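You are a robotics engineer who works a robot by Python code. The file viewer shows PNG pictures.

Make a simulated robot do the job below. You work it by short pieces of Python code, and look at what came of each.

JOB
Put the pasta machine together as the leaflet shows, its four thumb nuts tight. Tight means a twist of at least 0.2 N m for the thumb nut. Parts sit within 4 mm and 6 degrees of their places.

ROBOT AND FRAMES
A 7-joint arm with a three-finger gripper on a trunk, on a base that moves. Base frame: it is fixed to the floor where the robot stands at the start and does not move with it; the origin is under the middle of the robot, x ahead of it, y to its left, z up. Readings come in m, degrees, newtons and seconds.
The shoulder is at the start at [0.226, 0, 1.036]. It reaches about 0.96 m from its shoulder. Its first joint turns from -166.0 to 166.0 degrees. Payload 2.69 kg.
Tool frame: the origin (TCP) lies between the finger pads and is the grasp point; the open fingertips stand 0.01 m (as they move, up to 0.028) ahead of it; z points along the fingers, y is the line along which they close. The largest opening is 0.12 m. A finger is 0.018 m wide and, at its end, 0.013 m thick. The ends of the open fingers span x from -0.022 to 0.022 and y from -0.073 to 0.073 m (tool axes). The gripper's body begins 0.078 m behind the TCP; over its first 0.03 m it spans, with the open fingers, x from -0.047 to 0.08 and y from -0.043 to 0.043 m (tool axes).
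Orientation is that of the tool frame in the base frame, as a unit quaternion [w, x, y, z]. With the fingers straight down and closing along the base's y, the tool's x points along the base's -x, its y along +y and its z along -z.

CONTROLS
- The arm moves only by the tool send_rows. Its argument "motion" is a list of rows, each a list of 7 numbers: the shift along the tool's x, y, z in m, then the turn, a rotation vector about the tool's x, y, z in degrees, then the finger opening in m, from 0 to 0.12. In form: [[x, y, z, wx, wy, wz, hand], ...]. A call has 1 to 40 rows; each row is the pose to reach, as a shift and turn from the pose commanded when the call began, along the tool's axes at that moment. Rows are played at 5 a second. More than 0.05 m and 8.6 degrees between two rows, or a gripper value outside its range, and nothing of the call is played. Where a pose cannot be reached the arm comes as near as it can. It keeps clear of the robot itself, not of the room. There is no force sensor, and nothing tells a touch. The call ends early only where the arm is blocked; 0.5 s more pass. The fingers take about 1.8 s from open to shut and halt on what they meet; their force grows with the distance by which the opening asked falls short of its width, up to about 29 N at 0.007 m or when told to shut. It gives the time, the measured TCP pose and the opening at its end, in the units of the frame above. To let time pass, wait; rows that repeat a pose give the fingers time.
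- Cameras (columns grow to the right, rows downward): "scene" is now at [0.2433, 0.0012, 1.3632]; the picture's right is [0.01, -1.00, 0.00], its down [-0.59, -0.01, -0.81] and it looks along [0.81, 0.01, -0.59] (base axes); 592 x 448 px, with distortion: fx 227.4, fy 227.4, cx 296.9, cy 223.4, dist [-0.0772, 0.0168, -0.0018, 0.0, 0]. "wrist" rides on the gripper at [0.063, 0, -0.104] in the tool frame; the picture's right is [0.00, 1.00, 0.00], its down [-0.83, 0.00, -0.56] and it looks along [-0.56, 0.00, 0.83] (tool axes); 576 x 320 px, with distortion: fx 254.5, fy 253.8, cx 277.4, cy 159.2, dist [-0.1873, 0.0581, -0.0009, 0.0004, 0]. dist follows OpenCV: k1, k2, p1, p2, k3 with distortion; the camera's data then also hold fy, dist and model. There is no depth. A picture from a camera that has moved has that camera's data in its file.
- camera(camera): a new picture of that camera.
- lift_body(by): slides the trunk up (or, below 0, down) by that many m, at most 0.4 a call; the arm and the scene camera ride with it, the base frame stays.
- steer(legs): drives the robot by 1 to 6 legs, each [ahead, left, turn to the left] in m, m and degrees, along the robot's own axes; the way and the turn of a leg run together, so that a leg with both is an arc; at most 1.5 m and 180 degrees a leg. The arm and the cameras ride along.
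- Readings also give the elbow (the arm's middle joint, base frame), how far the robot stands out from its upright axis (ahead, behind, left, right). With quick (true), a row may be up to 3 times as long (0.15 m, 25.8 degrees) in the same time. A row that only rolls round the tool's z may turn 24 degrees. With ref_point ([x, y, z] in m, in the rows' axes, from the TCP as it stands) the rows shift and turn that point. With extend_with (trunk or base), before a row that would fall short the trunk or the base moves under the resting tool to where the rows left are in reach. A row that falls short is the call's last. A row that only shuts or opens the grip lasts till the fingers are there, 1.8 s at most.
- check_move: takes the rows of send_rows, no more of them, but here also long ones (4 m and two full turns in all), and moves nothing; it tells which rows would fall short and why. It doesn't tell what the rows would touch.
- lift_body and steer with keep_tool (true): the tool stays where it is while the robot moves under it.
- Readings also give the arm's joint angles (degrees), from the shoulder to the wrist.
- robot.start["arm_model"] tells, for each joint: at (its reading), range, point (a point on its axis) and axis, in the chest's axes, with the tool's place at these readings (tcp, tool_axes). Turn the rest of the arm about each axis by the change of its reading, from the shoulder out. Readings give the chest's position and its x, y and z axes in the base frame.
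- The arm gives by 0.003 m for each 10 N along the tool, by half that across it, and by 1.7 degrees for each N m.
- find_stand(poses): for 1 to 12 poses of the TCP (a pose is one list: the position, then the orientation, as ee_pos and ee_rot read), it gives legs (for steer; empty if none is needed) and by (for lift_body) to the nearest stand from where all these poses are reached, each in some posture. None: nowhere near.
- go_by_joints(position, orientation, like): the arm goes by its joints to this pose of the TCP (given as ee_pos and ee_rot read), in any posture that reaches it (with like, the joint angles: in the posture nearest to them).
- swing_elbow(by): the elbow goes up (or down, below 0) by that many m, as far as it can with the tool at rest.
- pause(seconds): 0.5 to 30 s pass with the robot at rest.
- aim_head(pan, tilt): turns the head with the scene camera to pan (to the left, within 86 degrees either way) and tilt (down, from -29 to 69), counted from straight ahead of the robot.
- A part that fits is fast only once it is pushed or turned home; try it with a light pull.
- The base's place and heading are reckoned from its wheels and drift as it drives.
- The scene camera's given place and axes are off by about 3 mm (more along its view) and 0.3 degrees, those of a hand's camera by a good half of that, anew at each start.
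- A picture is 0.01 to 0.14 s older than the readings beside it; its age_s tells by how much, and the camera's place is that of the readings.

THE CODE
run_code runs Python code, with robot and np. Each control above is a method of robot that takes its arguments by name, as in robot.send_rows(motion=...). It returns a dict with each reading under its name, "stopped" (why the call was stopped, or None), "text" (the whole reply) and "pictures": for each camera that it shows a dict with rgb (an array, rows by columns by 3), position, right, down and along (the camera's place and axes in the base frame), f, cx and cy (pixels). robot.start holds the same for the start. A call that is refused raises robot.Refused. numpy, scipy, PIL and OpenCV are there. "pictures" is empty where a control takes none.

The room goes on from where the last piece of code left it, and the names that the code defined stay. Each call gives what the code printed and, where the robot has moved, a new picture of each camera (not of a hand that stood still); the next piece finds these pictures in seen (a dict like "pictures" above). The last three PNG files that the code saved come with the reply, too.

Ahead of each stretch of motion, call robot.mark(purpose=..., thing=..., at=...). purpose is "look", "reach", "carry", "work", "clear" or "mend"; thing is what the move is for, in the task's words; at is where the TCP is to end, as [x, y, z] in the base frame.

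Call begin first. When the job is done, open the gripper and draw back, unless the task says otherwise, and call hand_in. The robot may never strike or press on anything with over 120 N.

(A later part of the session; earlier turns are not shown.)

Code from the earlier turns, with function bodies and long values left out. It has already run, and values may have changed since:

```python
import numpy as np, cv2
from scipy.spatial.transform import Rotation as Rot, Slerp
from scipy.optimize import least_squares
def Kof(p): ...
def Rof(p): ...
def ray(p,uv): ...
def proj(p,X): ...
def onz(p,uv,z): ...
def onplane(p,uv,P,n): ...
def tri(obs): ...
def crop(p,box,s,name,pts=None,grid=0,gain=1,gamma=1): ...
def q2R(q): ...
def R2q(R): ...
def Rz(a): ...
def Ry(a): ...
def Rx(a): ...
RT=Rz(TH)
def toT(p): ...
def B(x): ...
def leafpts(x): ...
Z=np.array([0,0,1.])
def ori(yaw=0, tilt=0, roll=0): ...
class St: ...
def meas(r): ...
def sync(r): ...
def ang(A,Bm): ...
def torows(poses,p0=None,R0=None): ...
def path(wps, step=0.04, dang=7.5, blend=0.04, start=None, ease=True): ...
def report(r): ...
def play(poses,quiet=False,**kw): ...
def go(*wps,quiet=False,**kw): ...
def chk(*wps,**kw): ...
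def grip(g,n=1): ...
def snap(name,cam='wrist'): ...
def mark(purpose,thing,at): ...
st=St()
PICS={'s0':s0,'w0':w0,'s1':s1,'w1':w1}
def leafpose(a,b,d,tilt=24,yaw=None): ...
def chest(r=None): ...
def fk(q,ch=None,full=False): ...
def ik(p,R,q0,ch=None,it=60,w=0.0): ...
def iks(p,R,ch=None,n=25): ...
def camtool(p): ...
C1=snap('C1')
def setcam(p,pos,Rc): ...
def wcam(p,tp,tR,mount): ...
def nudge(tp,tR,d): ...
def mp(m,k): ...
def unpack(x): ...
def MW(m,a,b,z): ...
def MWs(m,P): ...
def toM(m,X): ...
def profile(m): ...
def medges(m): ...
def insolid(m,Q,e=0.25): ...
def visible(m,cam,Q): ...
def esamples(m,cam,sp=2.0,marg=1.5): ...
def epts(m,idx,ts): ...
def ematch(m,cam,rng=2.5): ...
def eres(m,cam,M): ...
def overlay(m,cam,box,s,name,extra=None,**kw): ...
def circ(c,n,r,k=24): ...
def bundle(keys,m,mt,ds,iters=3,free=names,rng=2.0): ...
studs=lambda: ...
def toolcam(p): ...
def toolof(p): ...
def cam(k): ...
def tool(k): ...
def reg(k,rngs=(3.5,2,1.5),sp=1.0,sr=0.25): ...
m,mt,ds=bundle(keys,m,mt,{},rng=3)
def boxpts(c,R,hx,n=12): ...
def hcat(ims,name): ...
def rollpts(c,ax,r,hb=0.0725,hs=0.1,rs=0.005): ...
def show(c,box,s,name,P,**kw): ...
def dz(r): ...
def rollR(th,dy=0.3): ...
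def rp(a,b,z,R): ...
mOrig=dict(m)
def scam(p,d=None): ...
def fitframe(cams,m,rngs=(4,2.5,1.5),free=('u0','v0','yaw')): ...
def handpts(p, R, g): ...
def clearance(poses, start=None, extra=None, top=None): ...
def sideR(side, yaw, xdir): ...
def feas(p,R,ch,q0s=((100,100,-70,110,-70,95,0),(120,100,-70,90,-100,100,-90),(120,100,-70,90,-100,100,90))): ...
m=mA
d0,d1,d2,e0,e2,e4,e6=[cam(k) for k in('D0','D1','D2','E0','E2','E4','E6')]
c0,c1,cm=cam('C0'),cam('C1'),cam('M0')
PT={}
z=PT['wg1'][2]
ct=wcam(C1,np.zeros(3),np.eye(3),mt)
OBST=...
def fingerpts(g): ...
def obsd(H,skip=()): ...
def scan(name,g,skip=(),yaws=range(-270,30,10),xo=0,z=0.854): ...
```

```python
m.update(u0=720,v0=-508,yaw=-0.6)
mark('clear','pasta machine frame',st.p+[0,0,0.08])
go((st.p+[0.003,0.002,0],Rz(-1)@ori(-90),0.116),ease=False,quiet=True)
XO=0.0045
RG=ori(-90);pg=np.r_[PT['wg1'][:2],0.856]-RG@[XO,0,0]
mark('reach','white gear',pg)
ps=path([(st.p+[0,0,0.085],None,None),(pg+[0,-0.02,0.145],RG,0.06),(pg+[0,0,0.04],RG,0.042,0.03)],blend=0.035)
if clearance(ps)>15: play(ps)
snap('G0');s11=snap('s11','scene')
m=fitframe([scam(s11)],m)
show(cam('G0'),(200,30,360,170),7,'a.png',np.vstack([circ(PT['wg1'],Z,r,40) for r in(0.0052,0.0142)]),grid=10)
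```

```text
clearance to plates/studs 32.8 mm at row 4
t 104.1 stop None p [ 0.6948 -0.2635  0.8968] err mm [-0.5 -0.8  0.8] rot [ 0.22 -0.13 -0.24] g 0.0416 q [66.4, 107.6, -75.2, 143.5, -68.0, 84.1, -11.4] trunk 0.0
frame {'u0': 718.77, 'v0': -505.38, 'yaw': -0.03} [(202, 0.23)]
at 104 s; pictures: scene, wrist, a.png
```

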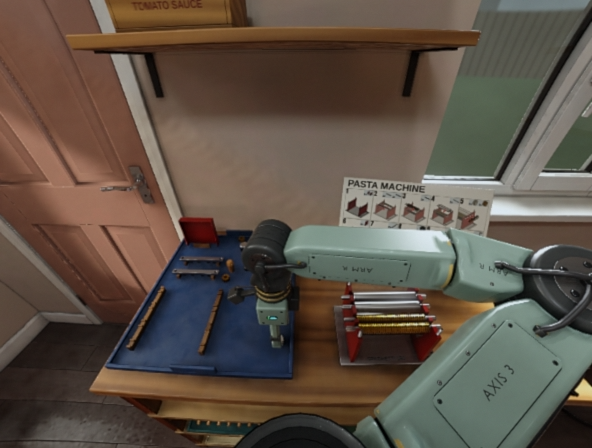

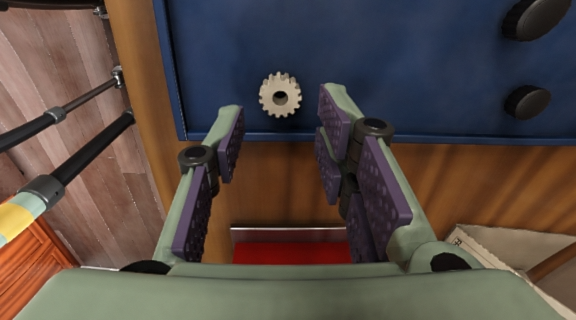

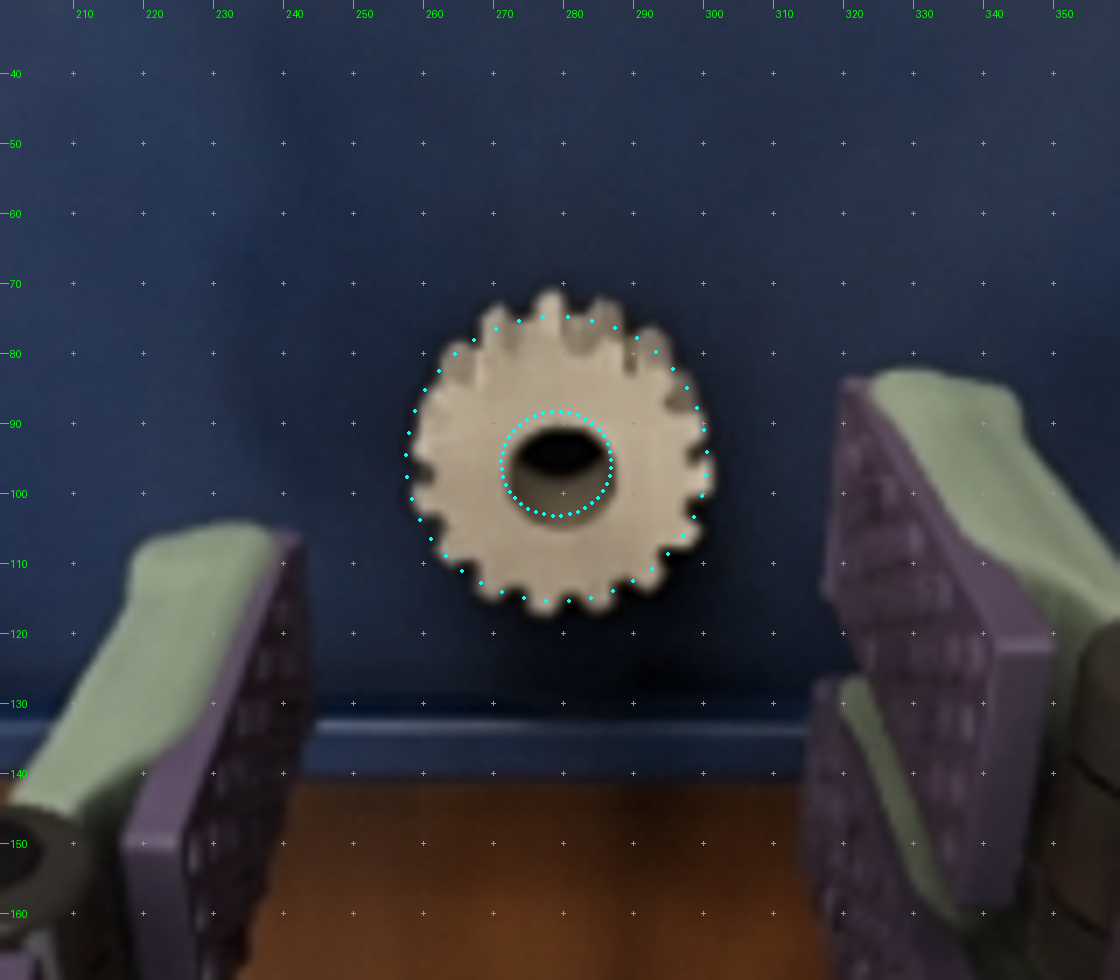

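```python
g0=cam('G0');X=onz(g0,(279.9,97.8),0.8385);print(X,onz(g0,(280,132.5),0.8342))
pg=np.r_[X[:2],0.856]-RG@[XO,0,0]
go((pg,RG,0.040,0.015),quiet=True);grip(0.0)
snap('G1');tp,tR=tool('G1')
show(cam('G1'),(220,60,340,170),9,'a.png',np.vstack([circ(tp+tR@[XO,0,0.0175],tR[:,2],r,40) for r in(0.0052,0.0142)]),grid=10)
```

```text
[ 0.6959 -0.2597  0.8385] [ 0.6962 -0.2881  0.8342]
t 106.5 stop None p [ 0.6962 -0.2654  0.8572] err mm [ 0.3 -1.2  1.2] rot [ 0.16 -0.03 -0.24] g 0.0247 q [65.5, 105.7, -82.9, 145.1, -75.2, 80.9, -10.2] trunk 0.0
at 107 s; pictures: scene, wrist, a.png
```

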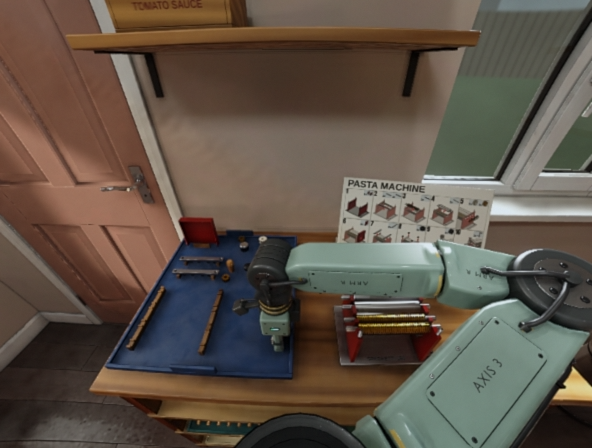

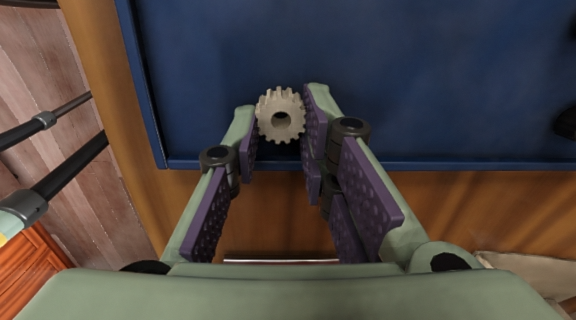

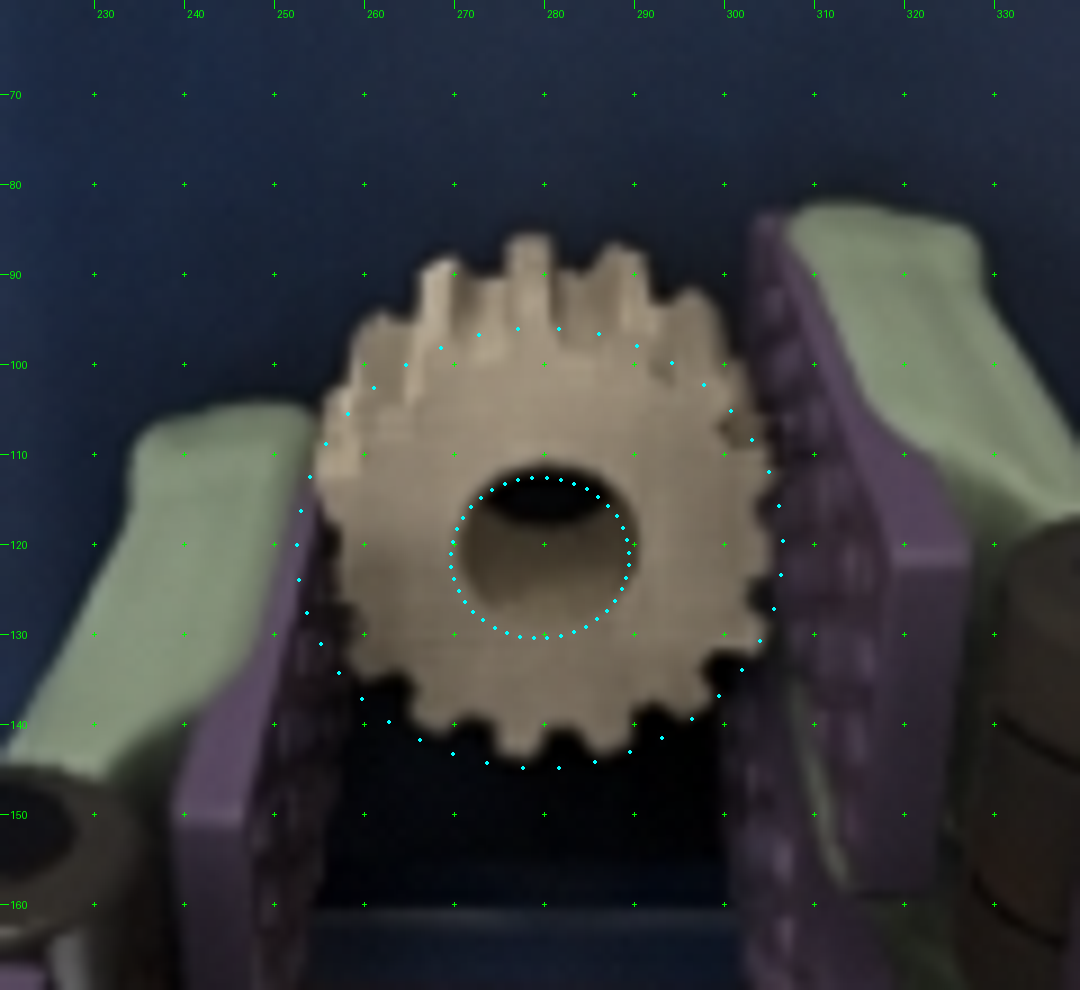

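```python
src9=r'''
OT=np.zeros(3)
def toT(p):
    q=dict(p);q['position']=RT.T@(np.array(p['position'],float)-OT)
    for k in('right','down','along'): q[k]=RT.T@np.array(p[k],float)
    return q
def B(x): return [float(a) for a in RT@np.array(x,float)+OT]
def meas(r): return RT.T@(np.array(r['ee_pos'])-OT),RT.T@q2R(r['ee_rot'])
def chest(r=None):
    r=r or st.r
    return RT.T@(np.array(r['chest position'])-OT),RT.T@np.array(r['chest axes']).T
def rebase(r):
    # my working frame rides with the robot: re-tie it to the base frame after a drive
    global RT,OT
    C=np.array(r['chest axes']).T@CH0[1].T
    RT=Rz(np.degrees(np.arctan2(C[1,0]-C[0,1],C[0,0]+C[1,1])))
    OT=np.array(r['ee_pos'])-RT@(st.p+EEOFF);OT[2]=0
    st.r=r
'''
open('lib.py','a').write(src9);exec(src9)
CH0=chest();EEOFF=np.array([0.0006,-0.0009,0.0013])
GH=onz(ct,(280.4,120.3),0.018);print(GH)
mark('carry','white gear',(0.757,-0.58,0.917))
ps=path([(st.p+[0,0,0.09],None,None),((0.71,-0.33,1.03),ori(-100),None)],blend=0.05)
clearance(ps);play(ps)
sb=snap('s12','scene');RT0,OT0=RT.copy(),OT.copy()
r=robot.steer(legs=[[0.033,-0.10,0]]);print(r['text'])
rebase(r);print(np.degrees(np.arctan2(RT[1,0],RT[0,0])),RT0.T@(OT-OT0),chest()[0],CH0[0])
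sa=snap('s13','scene')
```

```text
[0.0051 0.0005 0.018 ]
clearance to plates/studs 97.4 mm at row 5
t 108.2 stop None p [ 0.7106 -0.3304  1.0332] err mm [ 0.6 -0.4  3.2] rot [ 0.05 -0.1   0.15] g 0.0247 q [77.9, 111.0, -56.0, 129.7, -51.9, 99.9, -18.2] trunk 0.0
time: 109.5
ee_pos: [0.8575, -0.1022, 1.0331]
ee_rot: [-0.001, 0.619, 0.785, 0.001]
gripper_width: 0.0247
joint angles: [77.9, 110.9, -56.1, 129.7, -51.9, 99.9, -18.3]
elbow: [0.8017, -0.4479, 1.1803]
trunk travel left (down, up): [-0.614, -0.001]
robot x, y, heading: [0.3772, -0.2906, 23.7]
stands out: [0.564, 0.306, 0.306, 0.388]
chest position: [0.4931, -0.2395, 1.0372]
chest axes: [[0.9161, 0.401, -0.0005], [-0.401, 0.9161, 0.0018], [0.0012, -0.0015, 1.0]]
head pan, tilt: [0.8, 36.2]
23.523293690653606 [ 0.0349 -0.105   0.    ] [ 0.3217 -0.3114  1.0372] [ 0.3223 -0.3126  1.0373]
at 109 s; pictures: scene, wrist
```

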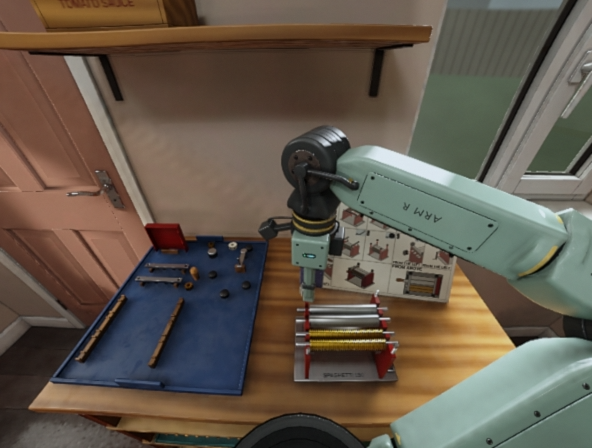

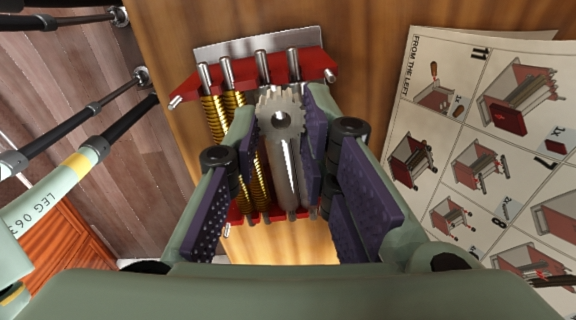

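```python
mBefore=fitframe([scam(sb)],m,rngs=(2,1.5))
m.update(u0=m['u0']-34.9,v0=m['v0']+105)
mS=fitframe([scam(sa)],m,rngs=(5,3,1.5))
snap('G2');mW=fitframe([cam('G2')],mS,rngs=(3,2,1.5),free=('u0','v0','yaw'))
reg('G2');m=mS;reg('G2')
overlay(mS,scam(sa),(280,280,410,390),8,'a.png',gamma=0.7)
ZS=917.0
def sidep(side,a,b,z,xd,G):
    R=sideR(side,m['yaw'],xd);return MW(m,a,b,z)-R@G,R
GL=np.array([GH[0],GH[1],0.032])   # centre of the gear's leading face, tool frame
p,R=sidep('R',m['c4'],-135,ZS,-10,GL);print(p)
def mid(Ra,Rb,t): return Slerp([0,1],Rot.from_matrix([Ra,Rb]))(t).as_matrix()
wps=[(MW(m,15,-110,1030),mid(st.R,R,0.45),None),(p+[0,-0.01,0.04],mid(st.R,R,0.92),None),(p,R,None,0.02)]
ps=path(wps,blend=0.05);clearance(ps);chk(*wps,blend=0.05)
q=st.r['joint angles']
for p_,R_,g_ in ps[::2]+[ps[-1]]:
    q,e,pts=ik(p_,R_,q,w=0.02,it=25);print(q.round(),round(e,4),pts[3].round(2),pts[5].round(2))
```

```text
frame {'u0': 718.62, 'v0': -505.46, 'yaw': -0.06} [(243, 0.22)]
frame {'u0': 685.87, 'v0': -403.57, 'yaw': -0.23} [(276, 0.25)]
frame {'u0': 686.08, 'v0': -404.65, 'yaw': -0.48} [(286, 0.3)]
reg G2 [-0.41  1.23 -0.42  0.34  0.14 -0.45] 185 mad 0.43 cam-cmd [-1.5  0.6  1.3] ee-cmd [ 0.6 -0.9  3.1]
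reg G2 [-0.12  1.29  0.87  0.04  0.16  0.21] 284 mad 0.20 cam-cmd [-1.5  0.6  1.3] ee-cmd [ 0.6 -0.9  3.1]
[ 0.7184 -0.5707  0.9183]
clearance to plates/studs 46.9 mm at row 11
18 every row is in reach
[ 80. 109. -57. 128. -51. 101. -19.] 0.0 [ 0.51 -0.64  1.17] [ 0.72 -0.36  1.26]
[ 87. 104. -61. 121. -46. 104. -22.] 0.0 [ 0.47 -0.65  1.14] [ 0.75 -0.44  1.26]
[ 91. 102. -66. 113. -40. 108. -24.] 0.0 [ 0.45 -0.66  1.13] [ 0.77 -0.53  1.24]
[ 94. 101. -73. 103. -35. 112. -26.] 0.0 [ 0.43 -0.66  1.12] [ 0.78 -0.62  1.21]
[ 95. 100. -80.  95. -28. 113. -24.] 0.0 [ 0.43 -0.67  1.1 ] [ 0.78 -0.69  1.16]
[ 95.  98. -87.  90. -22. 113. -20.] 0.0 [ 0.42 -0.67  1.09] [ 0.78 -0.74  1.11]
[ 96.  95. -93.  85. -15. 113. -14.] 0.0 [ 0.42 -0.67  1.06] [ 0.77 -0.78  1.05]
[ 97.  91. -98.  81.  -9. 111.  -8.] 0.0 [ 0.41 -0.67  1.04] [ 0.74 -0.81  0.99]
[ 100.   87. -102.   82.   -6.  107.   -5.] 0.0 [ 0.4  -0.67  1.01] [ 0.72 -0.81  0.93]
[ 100.   86. -103.   82.   -6.  106.   -4.] 0.0 [ 0.39 -0.67  1.  ] [ 0.72 -0.81  0.92]
at 109 s; pictures: scene, wrist, a.png
```

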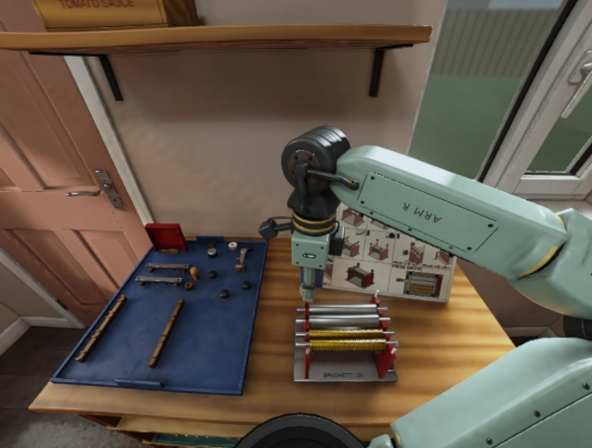

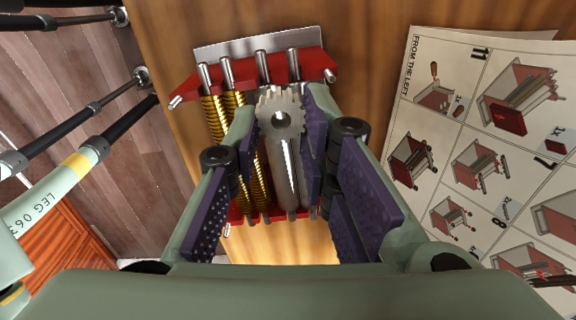

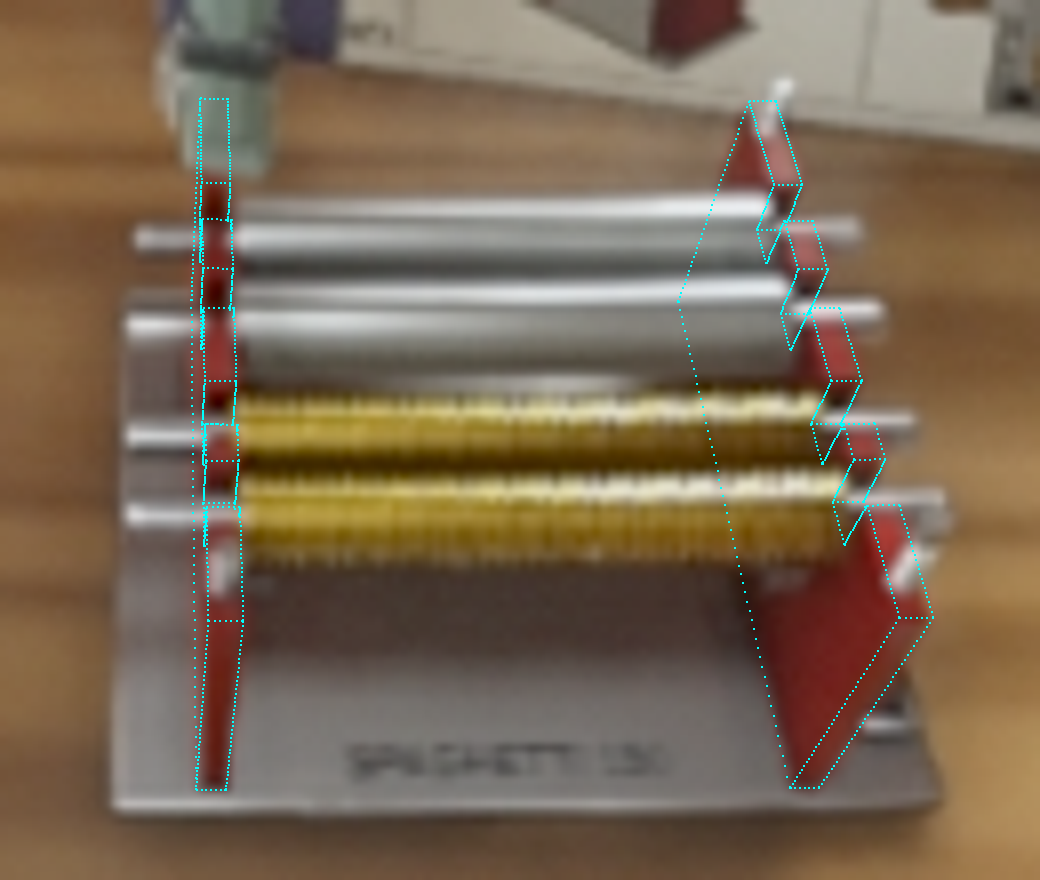

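```python
play(ps)
snap('H0');reg('H0',rngs=(6,3.5,2,1.5),sp=2,sr=0.5);c=cam('H0');tp,tR=tool('H0')
def shafts(s=-1,bs=(100,),r=0.005): return np.vstack([circ(MW(m,m['c%d'%i],s*b,ZS),Rz(m['yaw'])[:,1],r,28) for i in(1,2,3,4) for b in bs])
overlay(m,c,(130,0,480,265),4,'a.png',shafts(),gamma=0.8)
```

```text
t 114.0 stop None p [ 0.7191 -0.5693  0.9207] err mm [0.7 1.4 2.4] rot [-0.13  0.06  0.4 ] g 0.0247 q [99.5, 89.1, -104.9, 82.6, -3.5, 106.3, -5.7] trunk -0.001
reg H0 [-1.3   0.82 -0.6  -0.03 -0.31  0.07] 147 mad 0.28 cam-cmd [-0.9  2.3  0.6] ee-cmd [0.7 1.4 2.4]
at 114 s; pictures: scene, wrist, a.png
```

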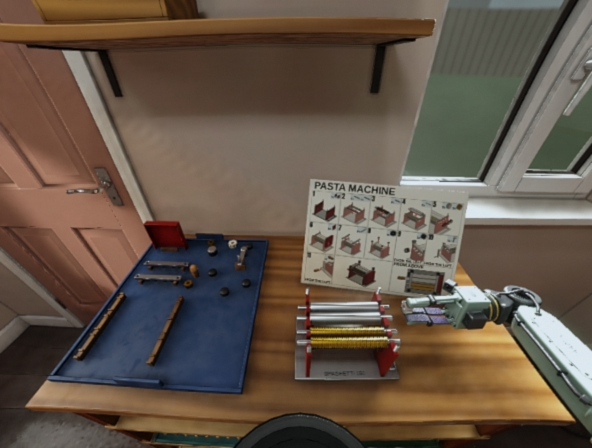

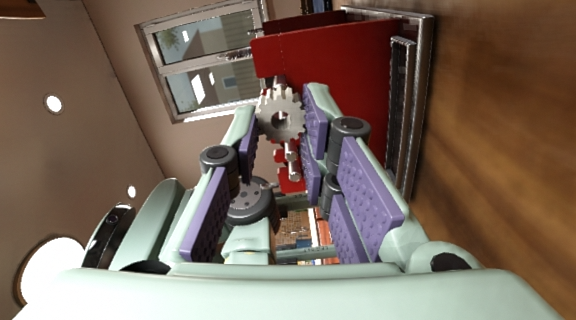

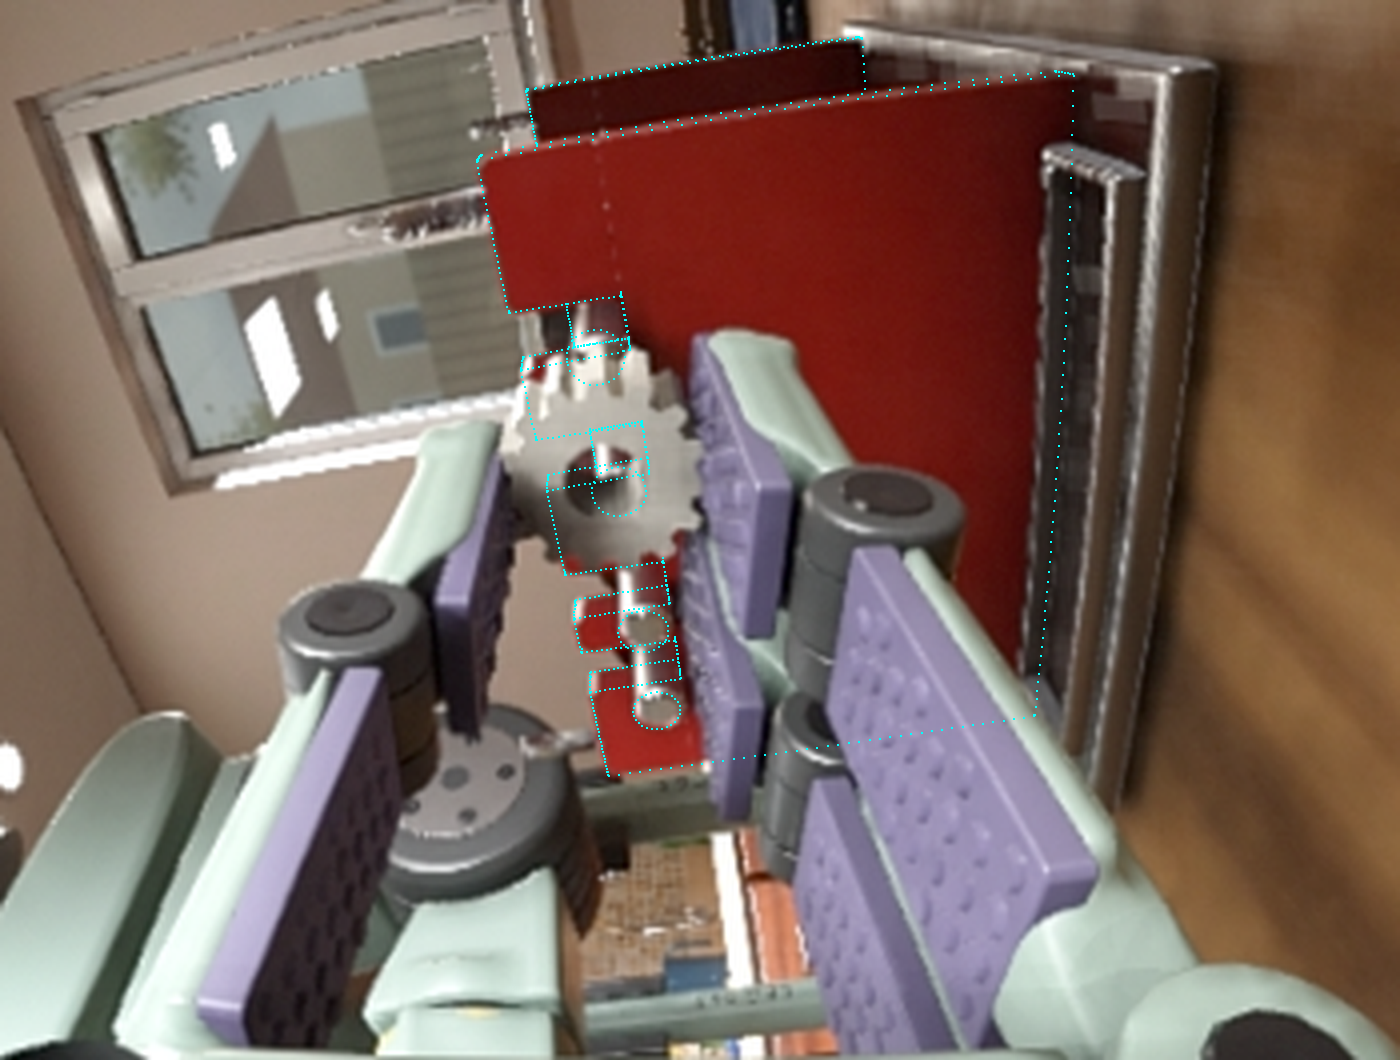

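```python
GEO=['h','t','zt','hl','c1','c2','c3','c4','w','zs','zb','wb']
def bundle2(groups,poses,mt,ds,iters=2,sp=0.7,sr=0.2):
    keys=[k for g in groups for k in g];gi={k:i for i,g in enumerate(groups) for k in g};nn=len(GEO);ng=len(groups)
    def unpack(x):
        ms=[{**m,**dict(zip(GEO,x[:nn])),**dict(zip(('u0','v0','yaw'),x[nn+3*i:nn+3*i+3]))} for i in range(ng)];o=nn+3*ng
        return ms,x[o:o+6],{k:x[o+6+6*i:o+12+6*i] for i,k in enumerate(keys)}
    x=np.r_[[m[n] for n in GEO],np.ravel([[p_['u0'],p_['v0'],p_['yaw']] for p_ in poses]),mt,np.concatenate([ds.get(k,np.zeros(6)) for k in keys])]
    TP={k:toolof(PICS[k]) for k in keys}
    for it in range(iters):
        ms,mt_,d_=unpack(x)
        MS={k:ematch(ms[gi[k]],wcam(PICS[k],*nudge(*TP[k],d_[k]),mt_),1.5) for k in keys}
        def res(x):
            ms,mt_,d_=unpack(x);out=[mt_[:3]/2,mt_[3:]/0.2]
            for k in keys:
                e=eres(ms[gi[k]],wcam(PICS[k],*nudge(*TP[k],d_[k]),mt_),MS[k])/0.35
                out+=[d_[k][:3]/sp,d_[k][3:]/sr,np.sign(e)*np.sqrt(np.log1p(e*e))*0.5]
            return np.concatenate(out)
        x=least_squares(res,x,max_nfev=10).x
    ms,mt_,d_=unpack(x)
    print({k:round(float(ms[0][k]),2) for k in GEO},'mount',mt_.round(2),[[round(float(mm[k]),2) for k in('u0','v0','yaw')] for mm in ms])
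    for k in keys:
        e=eres(ms[gi[k]],wcam(PICS[k],*nudge(*TP[k],d_[k]),mt_),MS[k]);print(k,d_[k].round(2),len(e),'mad %.2f'%np.median(np.abs(e)))
    return ms,mt_,d_
mN={**m,'u0':742.7,'v0':-484.6,'yaw':14.8};reg_=dict(ds)
ms,mt2,d2_=bundle2([['w1','M0','M1','M5','M15'],['N0','N3'],['G2','H0']],[mOrig,mN,m],mt,ds)
```

```text
{'h': 74.75, 't': 7.9, 'zt': 932.81, 'hl': 71.91, 'c1': -40.07, 'c2': -19.57, 'c3': 11.97, 'c4': 37.97, 'w': 11.26, 'zs': 911.59, 'zb': 827.23, 'wb': 10.78} mount [-0.45 -1.13 -1.08  0.09 -0.12  0.13] [[718.06, -509.12, -0.85], [743.42, -484.44, 14.84], [686.88, -404.81, -0.24]]
w1 [ 0.23 -0.09 -0.    0.07 -0.03 -0.04] 449 mad 0.14
M0 [ 0.1  -0.42 -0.1   0.09 -0.16 -0.07] 426 mad 0.13
M1 [-0.32 -0.05 -0.32  0.03  0.07 -0.05] 352 mad 0.17
M5 [ 0.23  0.43 -0.35  0.08 -0.01 -0.02] 113 mad 0.17
M15 [-0.24  0.12 -0.53  0.05  0.08  0.09] 106 mad 0.15
N0 [ 0.38 -0.1  -0.25  0.16  0.01  0.09] 243 mad 0.19
N3 [-0.38  0.1   0.77 -0.05  0.01 -0.03] 98 mad 0.18
G2 [ 0.37  0.09  0.74 -0.    0.03  0.05] 279 mad 0.18
H0 [-0.37 -0.09  0.04 -0.03 -0.1   0.08] 146 mad 0.23
at 114 s; pictures: none, as the robot has not moved
```

```python
m=ms[2];mt=mt2;ds.update(d2_);ct=wcam(C1,np.zeros(3),np.eye(3),mt)
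c=cam('H0');tp,tR=tool('H0')
show(c,(255,65,325,195),10,'a.png',shafts(),grid=10,gamma=0.9)
crop(c,(255,65,325,195),10,'b.png',grid=10,gamma=0.9)
```

```text
at 114 s; pictures: a.png, b.png
```

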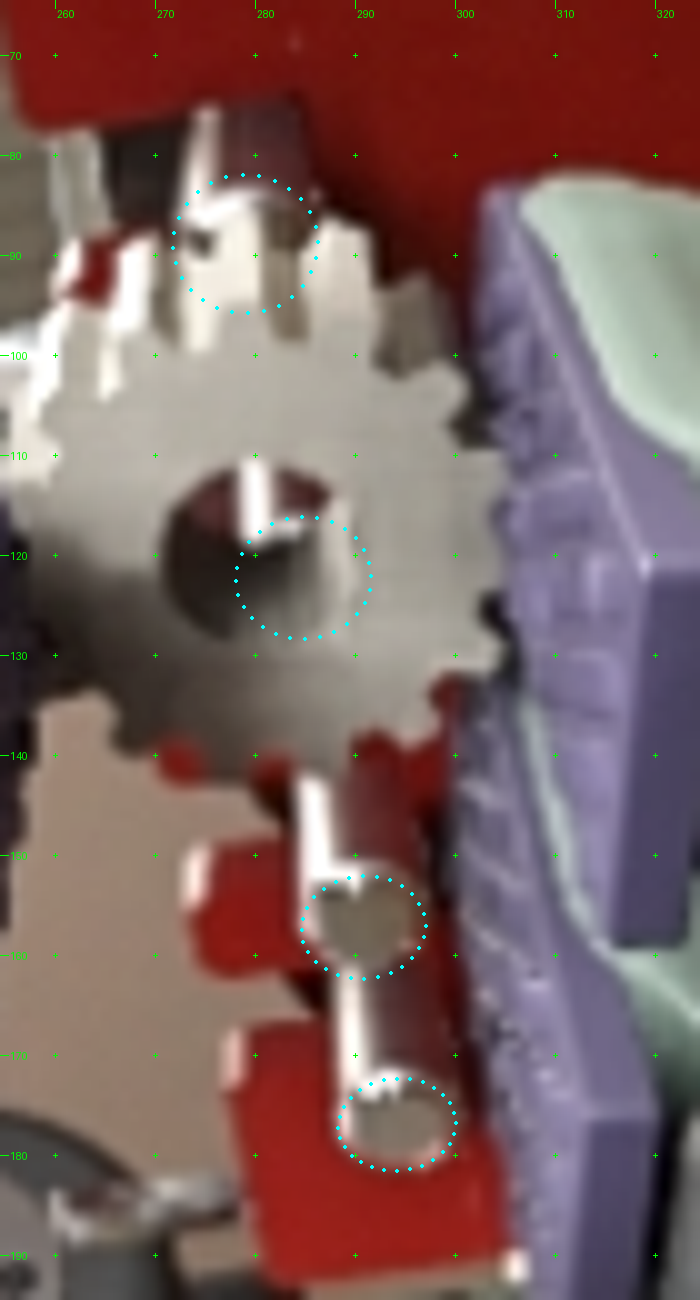

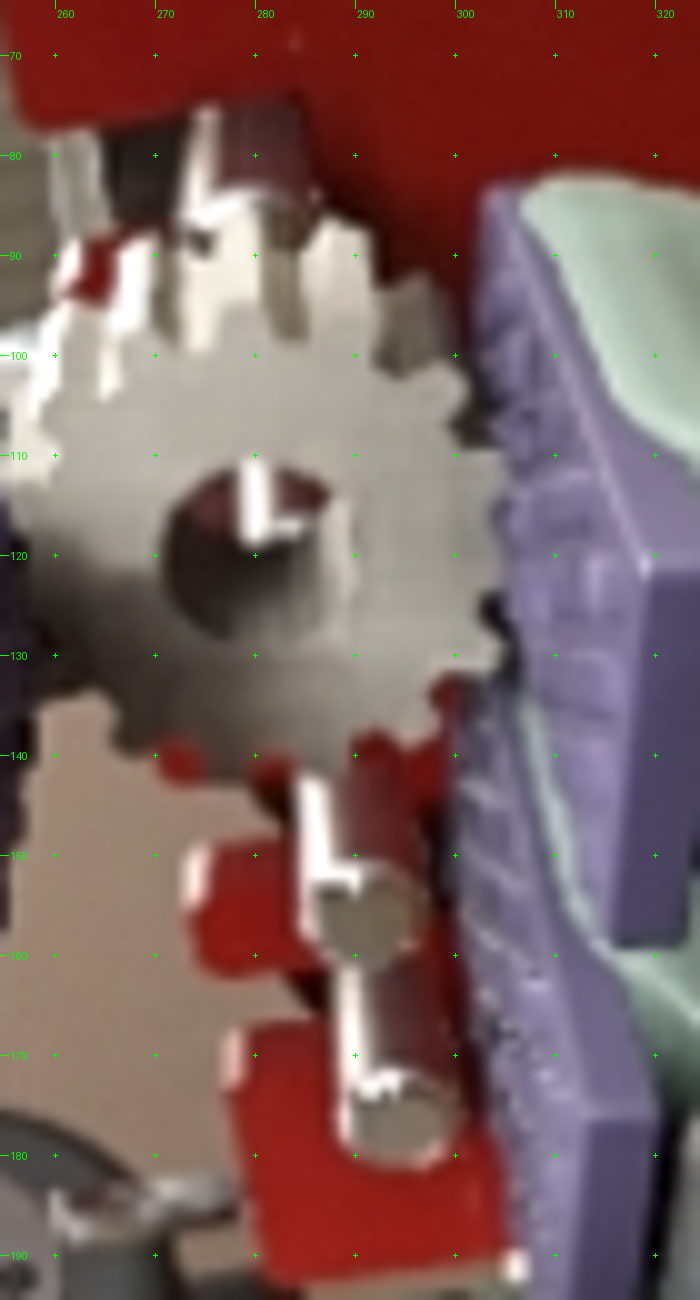

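```python
GH=onz(ct,(280.4,120.3),0.0175);GL=np.array([GH[0],GH[1],0.0315]);print(GH,proj(ct,GL),proj(ct,GL-[0.00525,0,0]))
def corr(k): return -ds[k][:3]*1e-3
def eb(r):
    e=toM(m,meas(r)[0])-toM(m,st.p);return e
dc=corr('H0');e0_=PICS['H0']['tcp']-PICS['H0']['cmd'][0]
def sp_(a,b,xd=-10,z=916.8,side='R'):
    p,R=sidep(side,a,b,z,xd,GL);return p+dc,R
mark('work','white gear',sp_(m['c4'],-84)[0])
r=go((*sp_(m['c4'],-107),None,0.015),(*sp_(m['c4'],-96),None,0.004))
snap('H1');reg('H1',sp=2,sr=0.4);c=cam('H1');tp,tR=tool('H1');print('gear face',toM(m,tp+tR@GL))
overlay(m,c,(220,40,360,210),6,'a.png',gamma=0.8)
```

```text
[0.0051 0.0007 0.0175] [[280.1424 109.978 ]] [[280.0651 118.2724]]
t 115.6 stop None p [ 0.7191 -0.5318  0.9201] err mm [-0.6  0.6  1.8] rot [0.03 0.02 0.39] g 0.0247 q [101.3, 88.9, -104.7, 90.3, -4.0, 100.3, -5.0] trunk 0.008
reg H1 [ 0.24 -1.33 -0.54  0.05 -0.23  0.16] 154 mad 0.19 cam-cmd [-1.4  0.6  0.2] ee-cmd [-0.6  0.6  1.8]
gear face [ 38.497  -97.2185 916.2695]
at 116 s; pictures: scene, wrist, a.png
```

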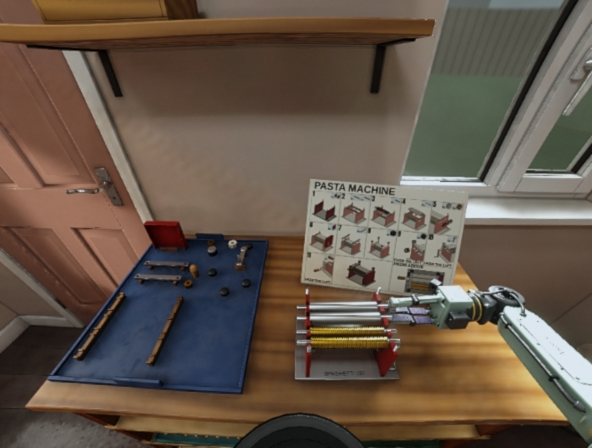

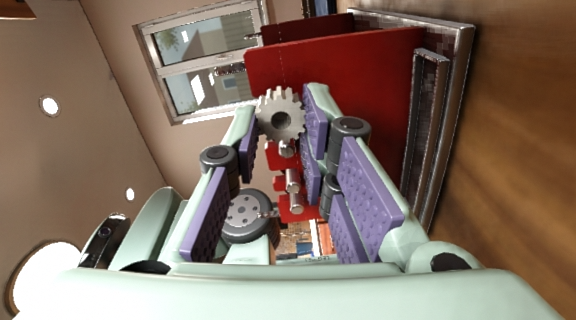

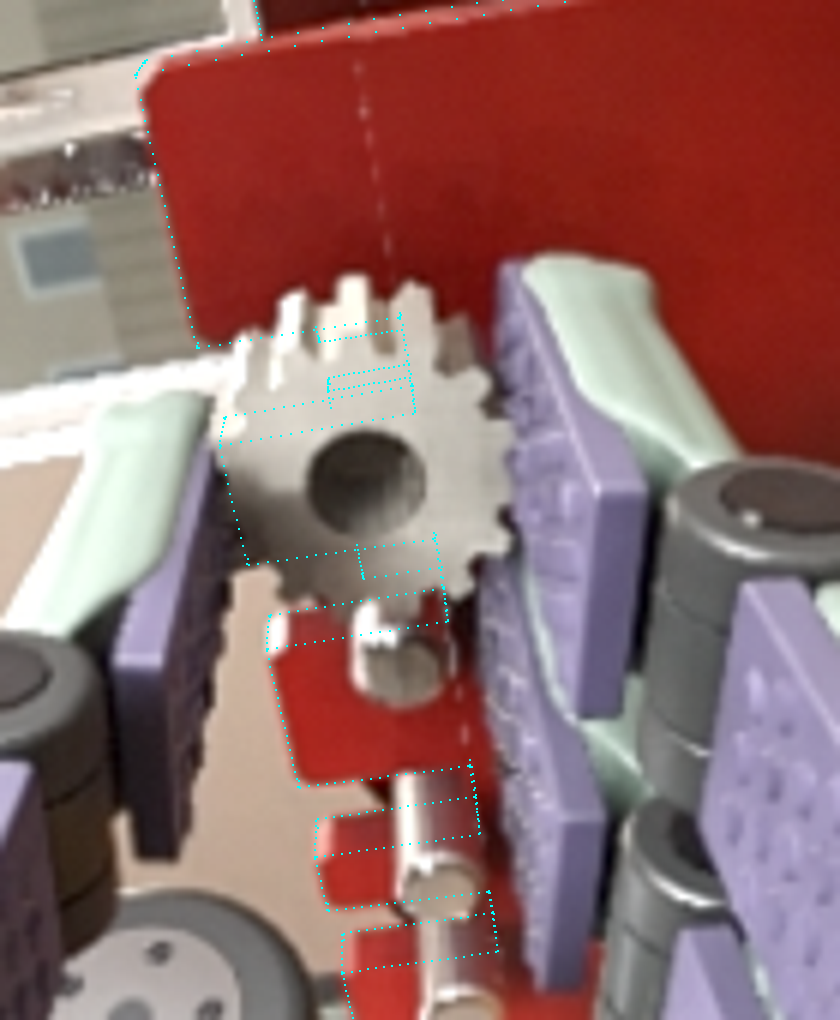

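```python
r=go((*sp_(m['c4']-0.3,-89,z=917),None,0.004))
snap('H2');reg('H2',sp=2,sr=0.4);c=cam('H2');tp,tR=tool('H2');print('gear face',toM(m,tp+tR@GL))
overlay(m,c,(220,40,360,210),6,'a.png',gamma=0.8)
crop(snap('s14','scene'),(280,280,450,390),7,'b.png',gamma=0.8)
```

```text
t 116.5 stop None p [ 0.7186 -0.5245  0.921 ] err mm [-0.9  0.9  2.5] rot [ 0.22 -0.02 -0.13] g 0.0247 q [102.0, 88.7, -104.7, 92.1, -4.0, 98.8, -4.9] trunk 0.008
reg H2 [-0.07 -0.71 -0.69  0.21 -0.3  -0.17] 150 mad 0.19 cam-cmd [-1.8  1.5  0.6] ee-cmd [-0.9  0.9  2.5]
gear face [ 38.0658 -89.6224 916.4136]
at 116 s; pictures: scene, wrist, a.png, b.png
```

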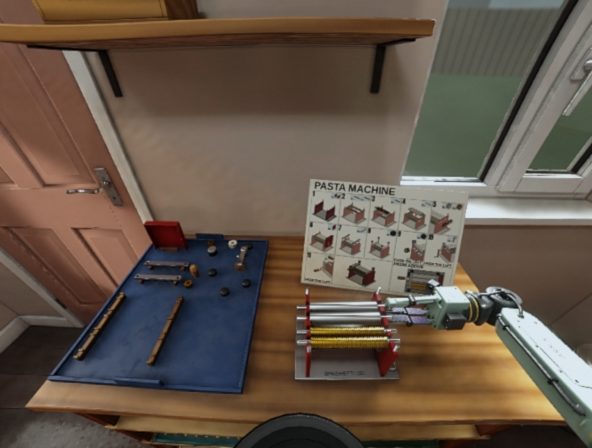

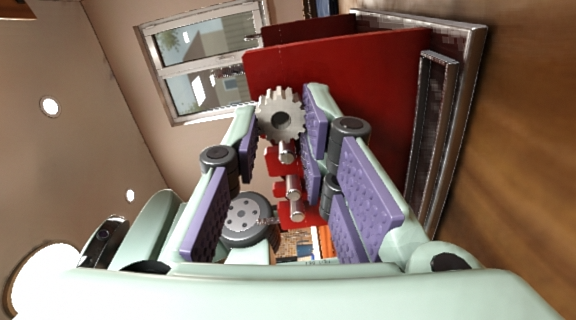

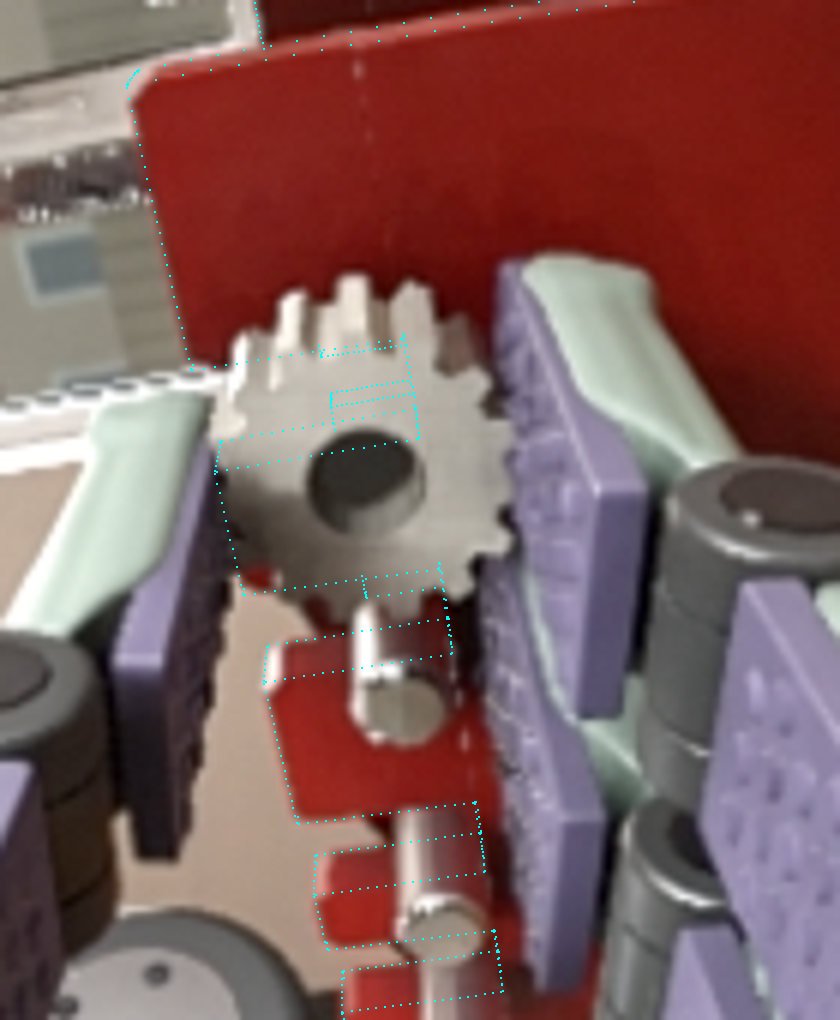

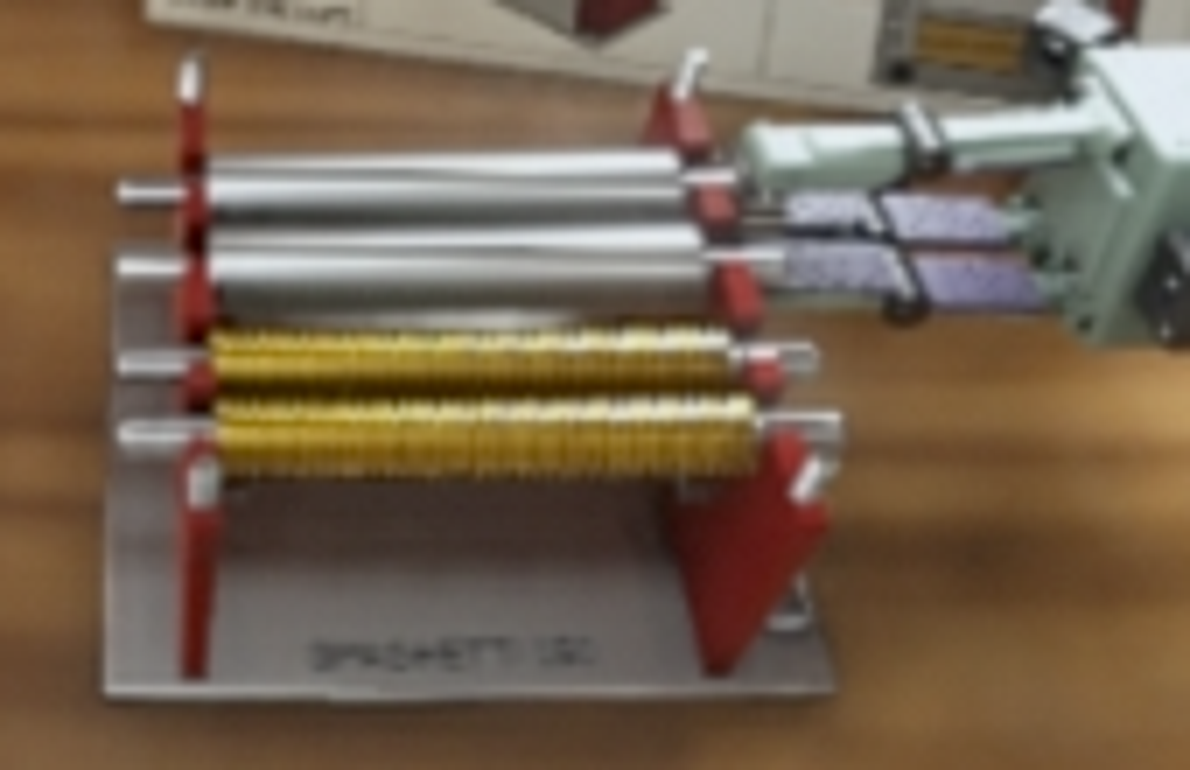

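```python
r=go((*sp_(m['c4']-0.3,-81.0,z=917),None,0.004))
snap('H3');reg('H3',sp=2,sr=0.4);c=cam('H3');tp,tR=tool('H3');print('gear face',toM(m,tp+tR@GL))
overlay(m,c,(220,40,360,210),6,'a.png',gamma=0.8)
crop(snap('s14','scene'),(280,280,450,390),7,'b.png',gamma=0.8)
```

```text
t 117.5 stop None p [ 0.7179 -0.517   0.9196] err mm [-1.6  0.4  1.1] rot [ 0.21 -0.11 -0.04] g 0.0247 q [102.2, 88.7, -104.6, 93.6, -4.1, 97.7, -4.7] trunk 0.008
reg H3 [-0.04 -1.16 -0.66  0.25 -0.32 -0.21] 147 mad 0.19 cam-cmd [-1.6  1.1  0.9] ee-cmd [-1.6  0.4  1.1]
gear face [ 38.1192 -82.0757 916.4652]
at 117 s; pictures: scene, wrist, a.png, b.png
```

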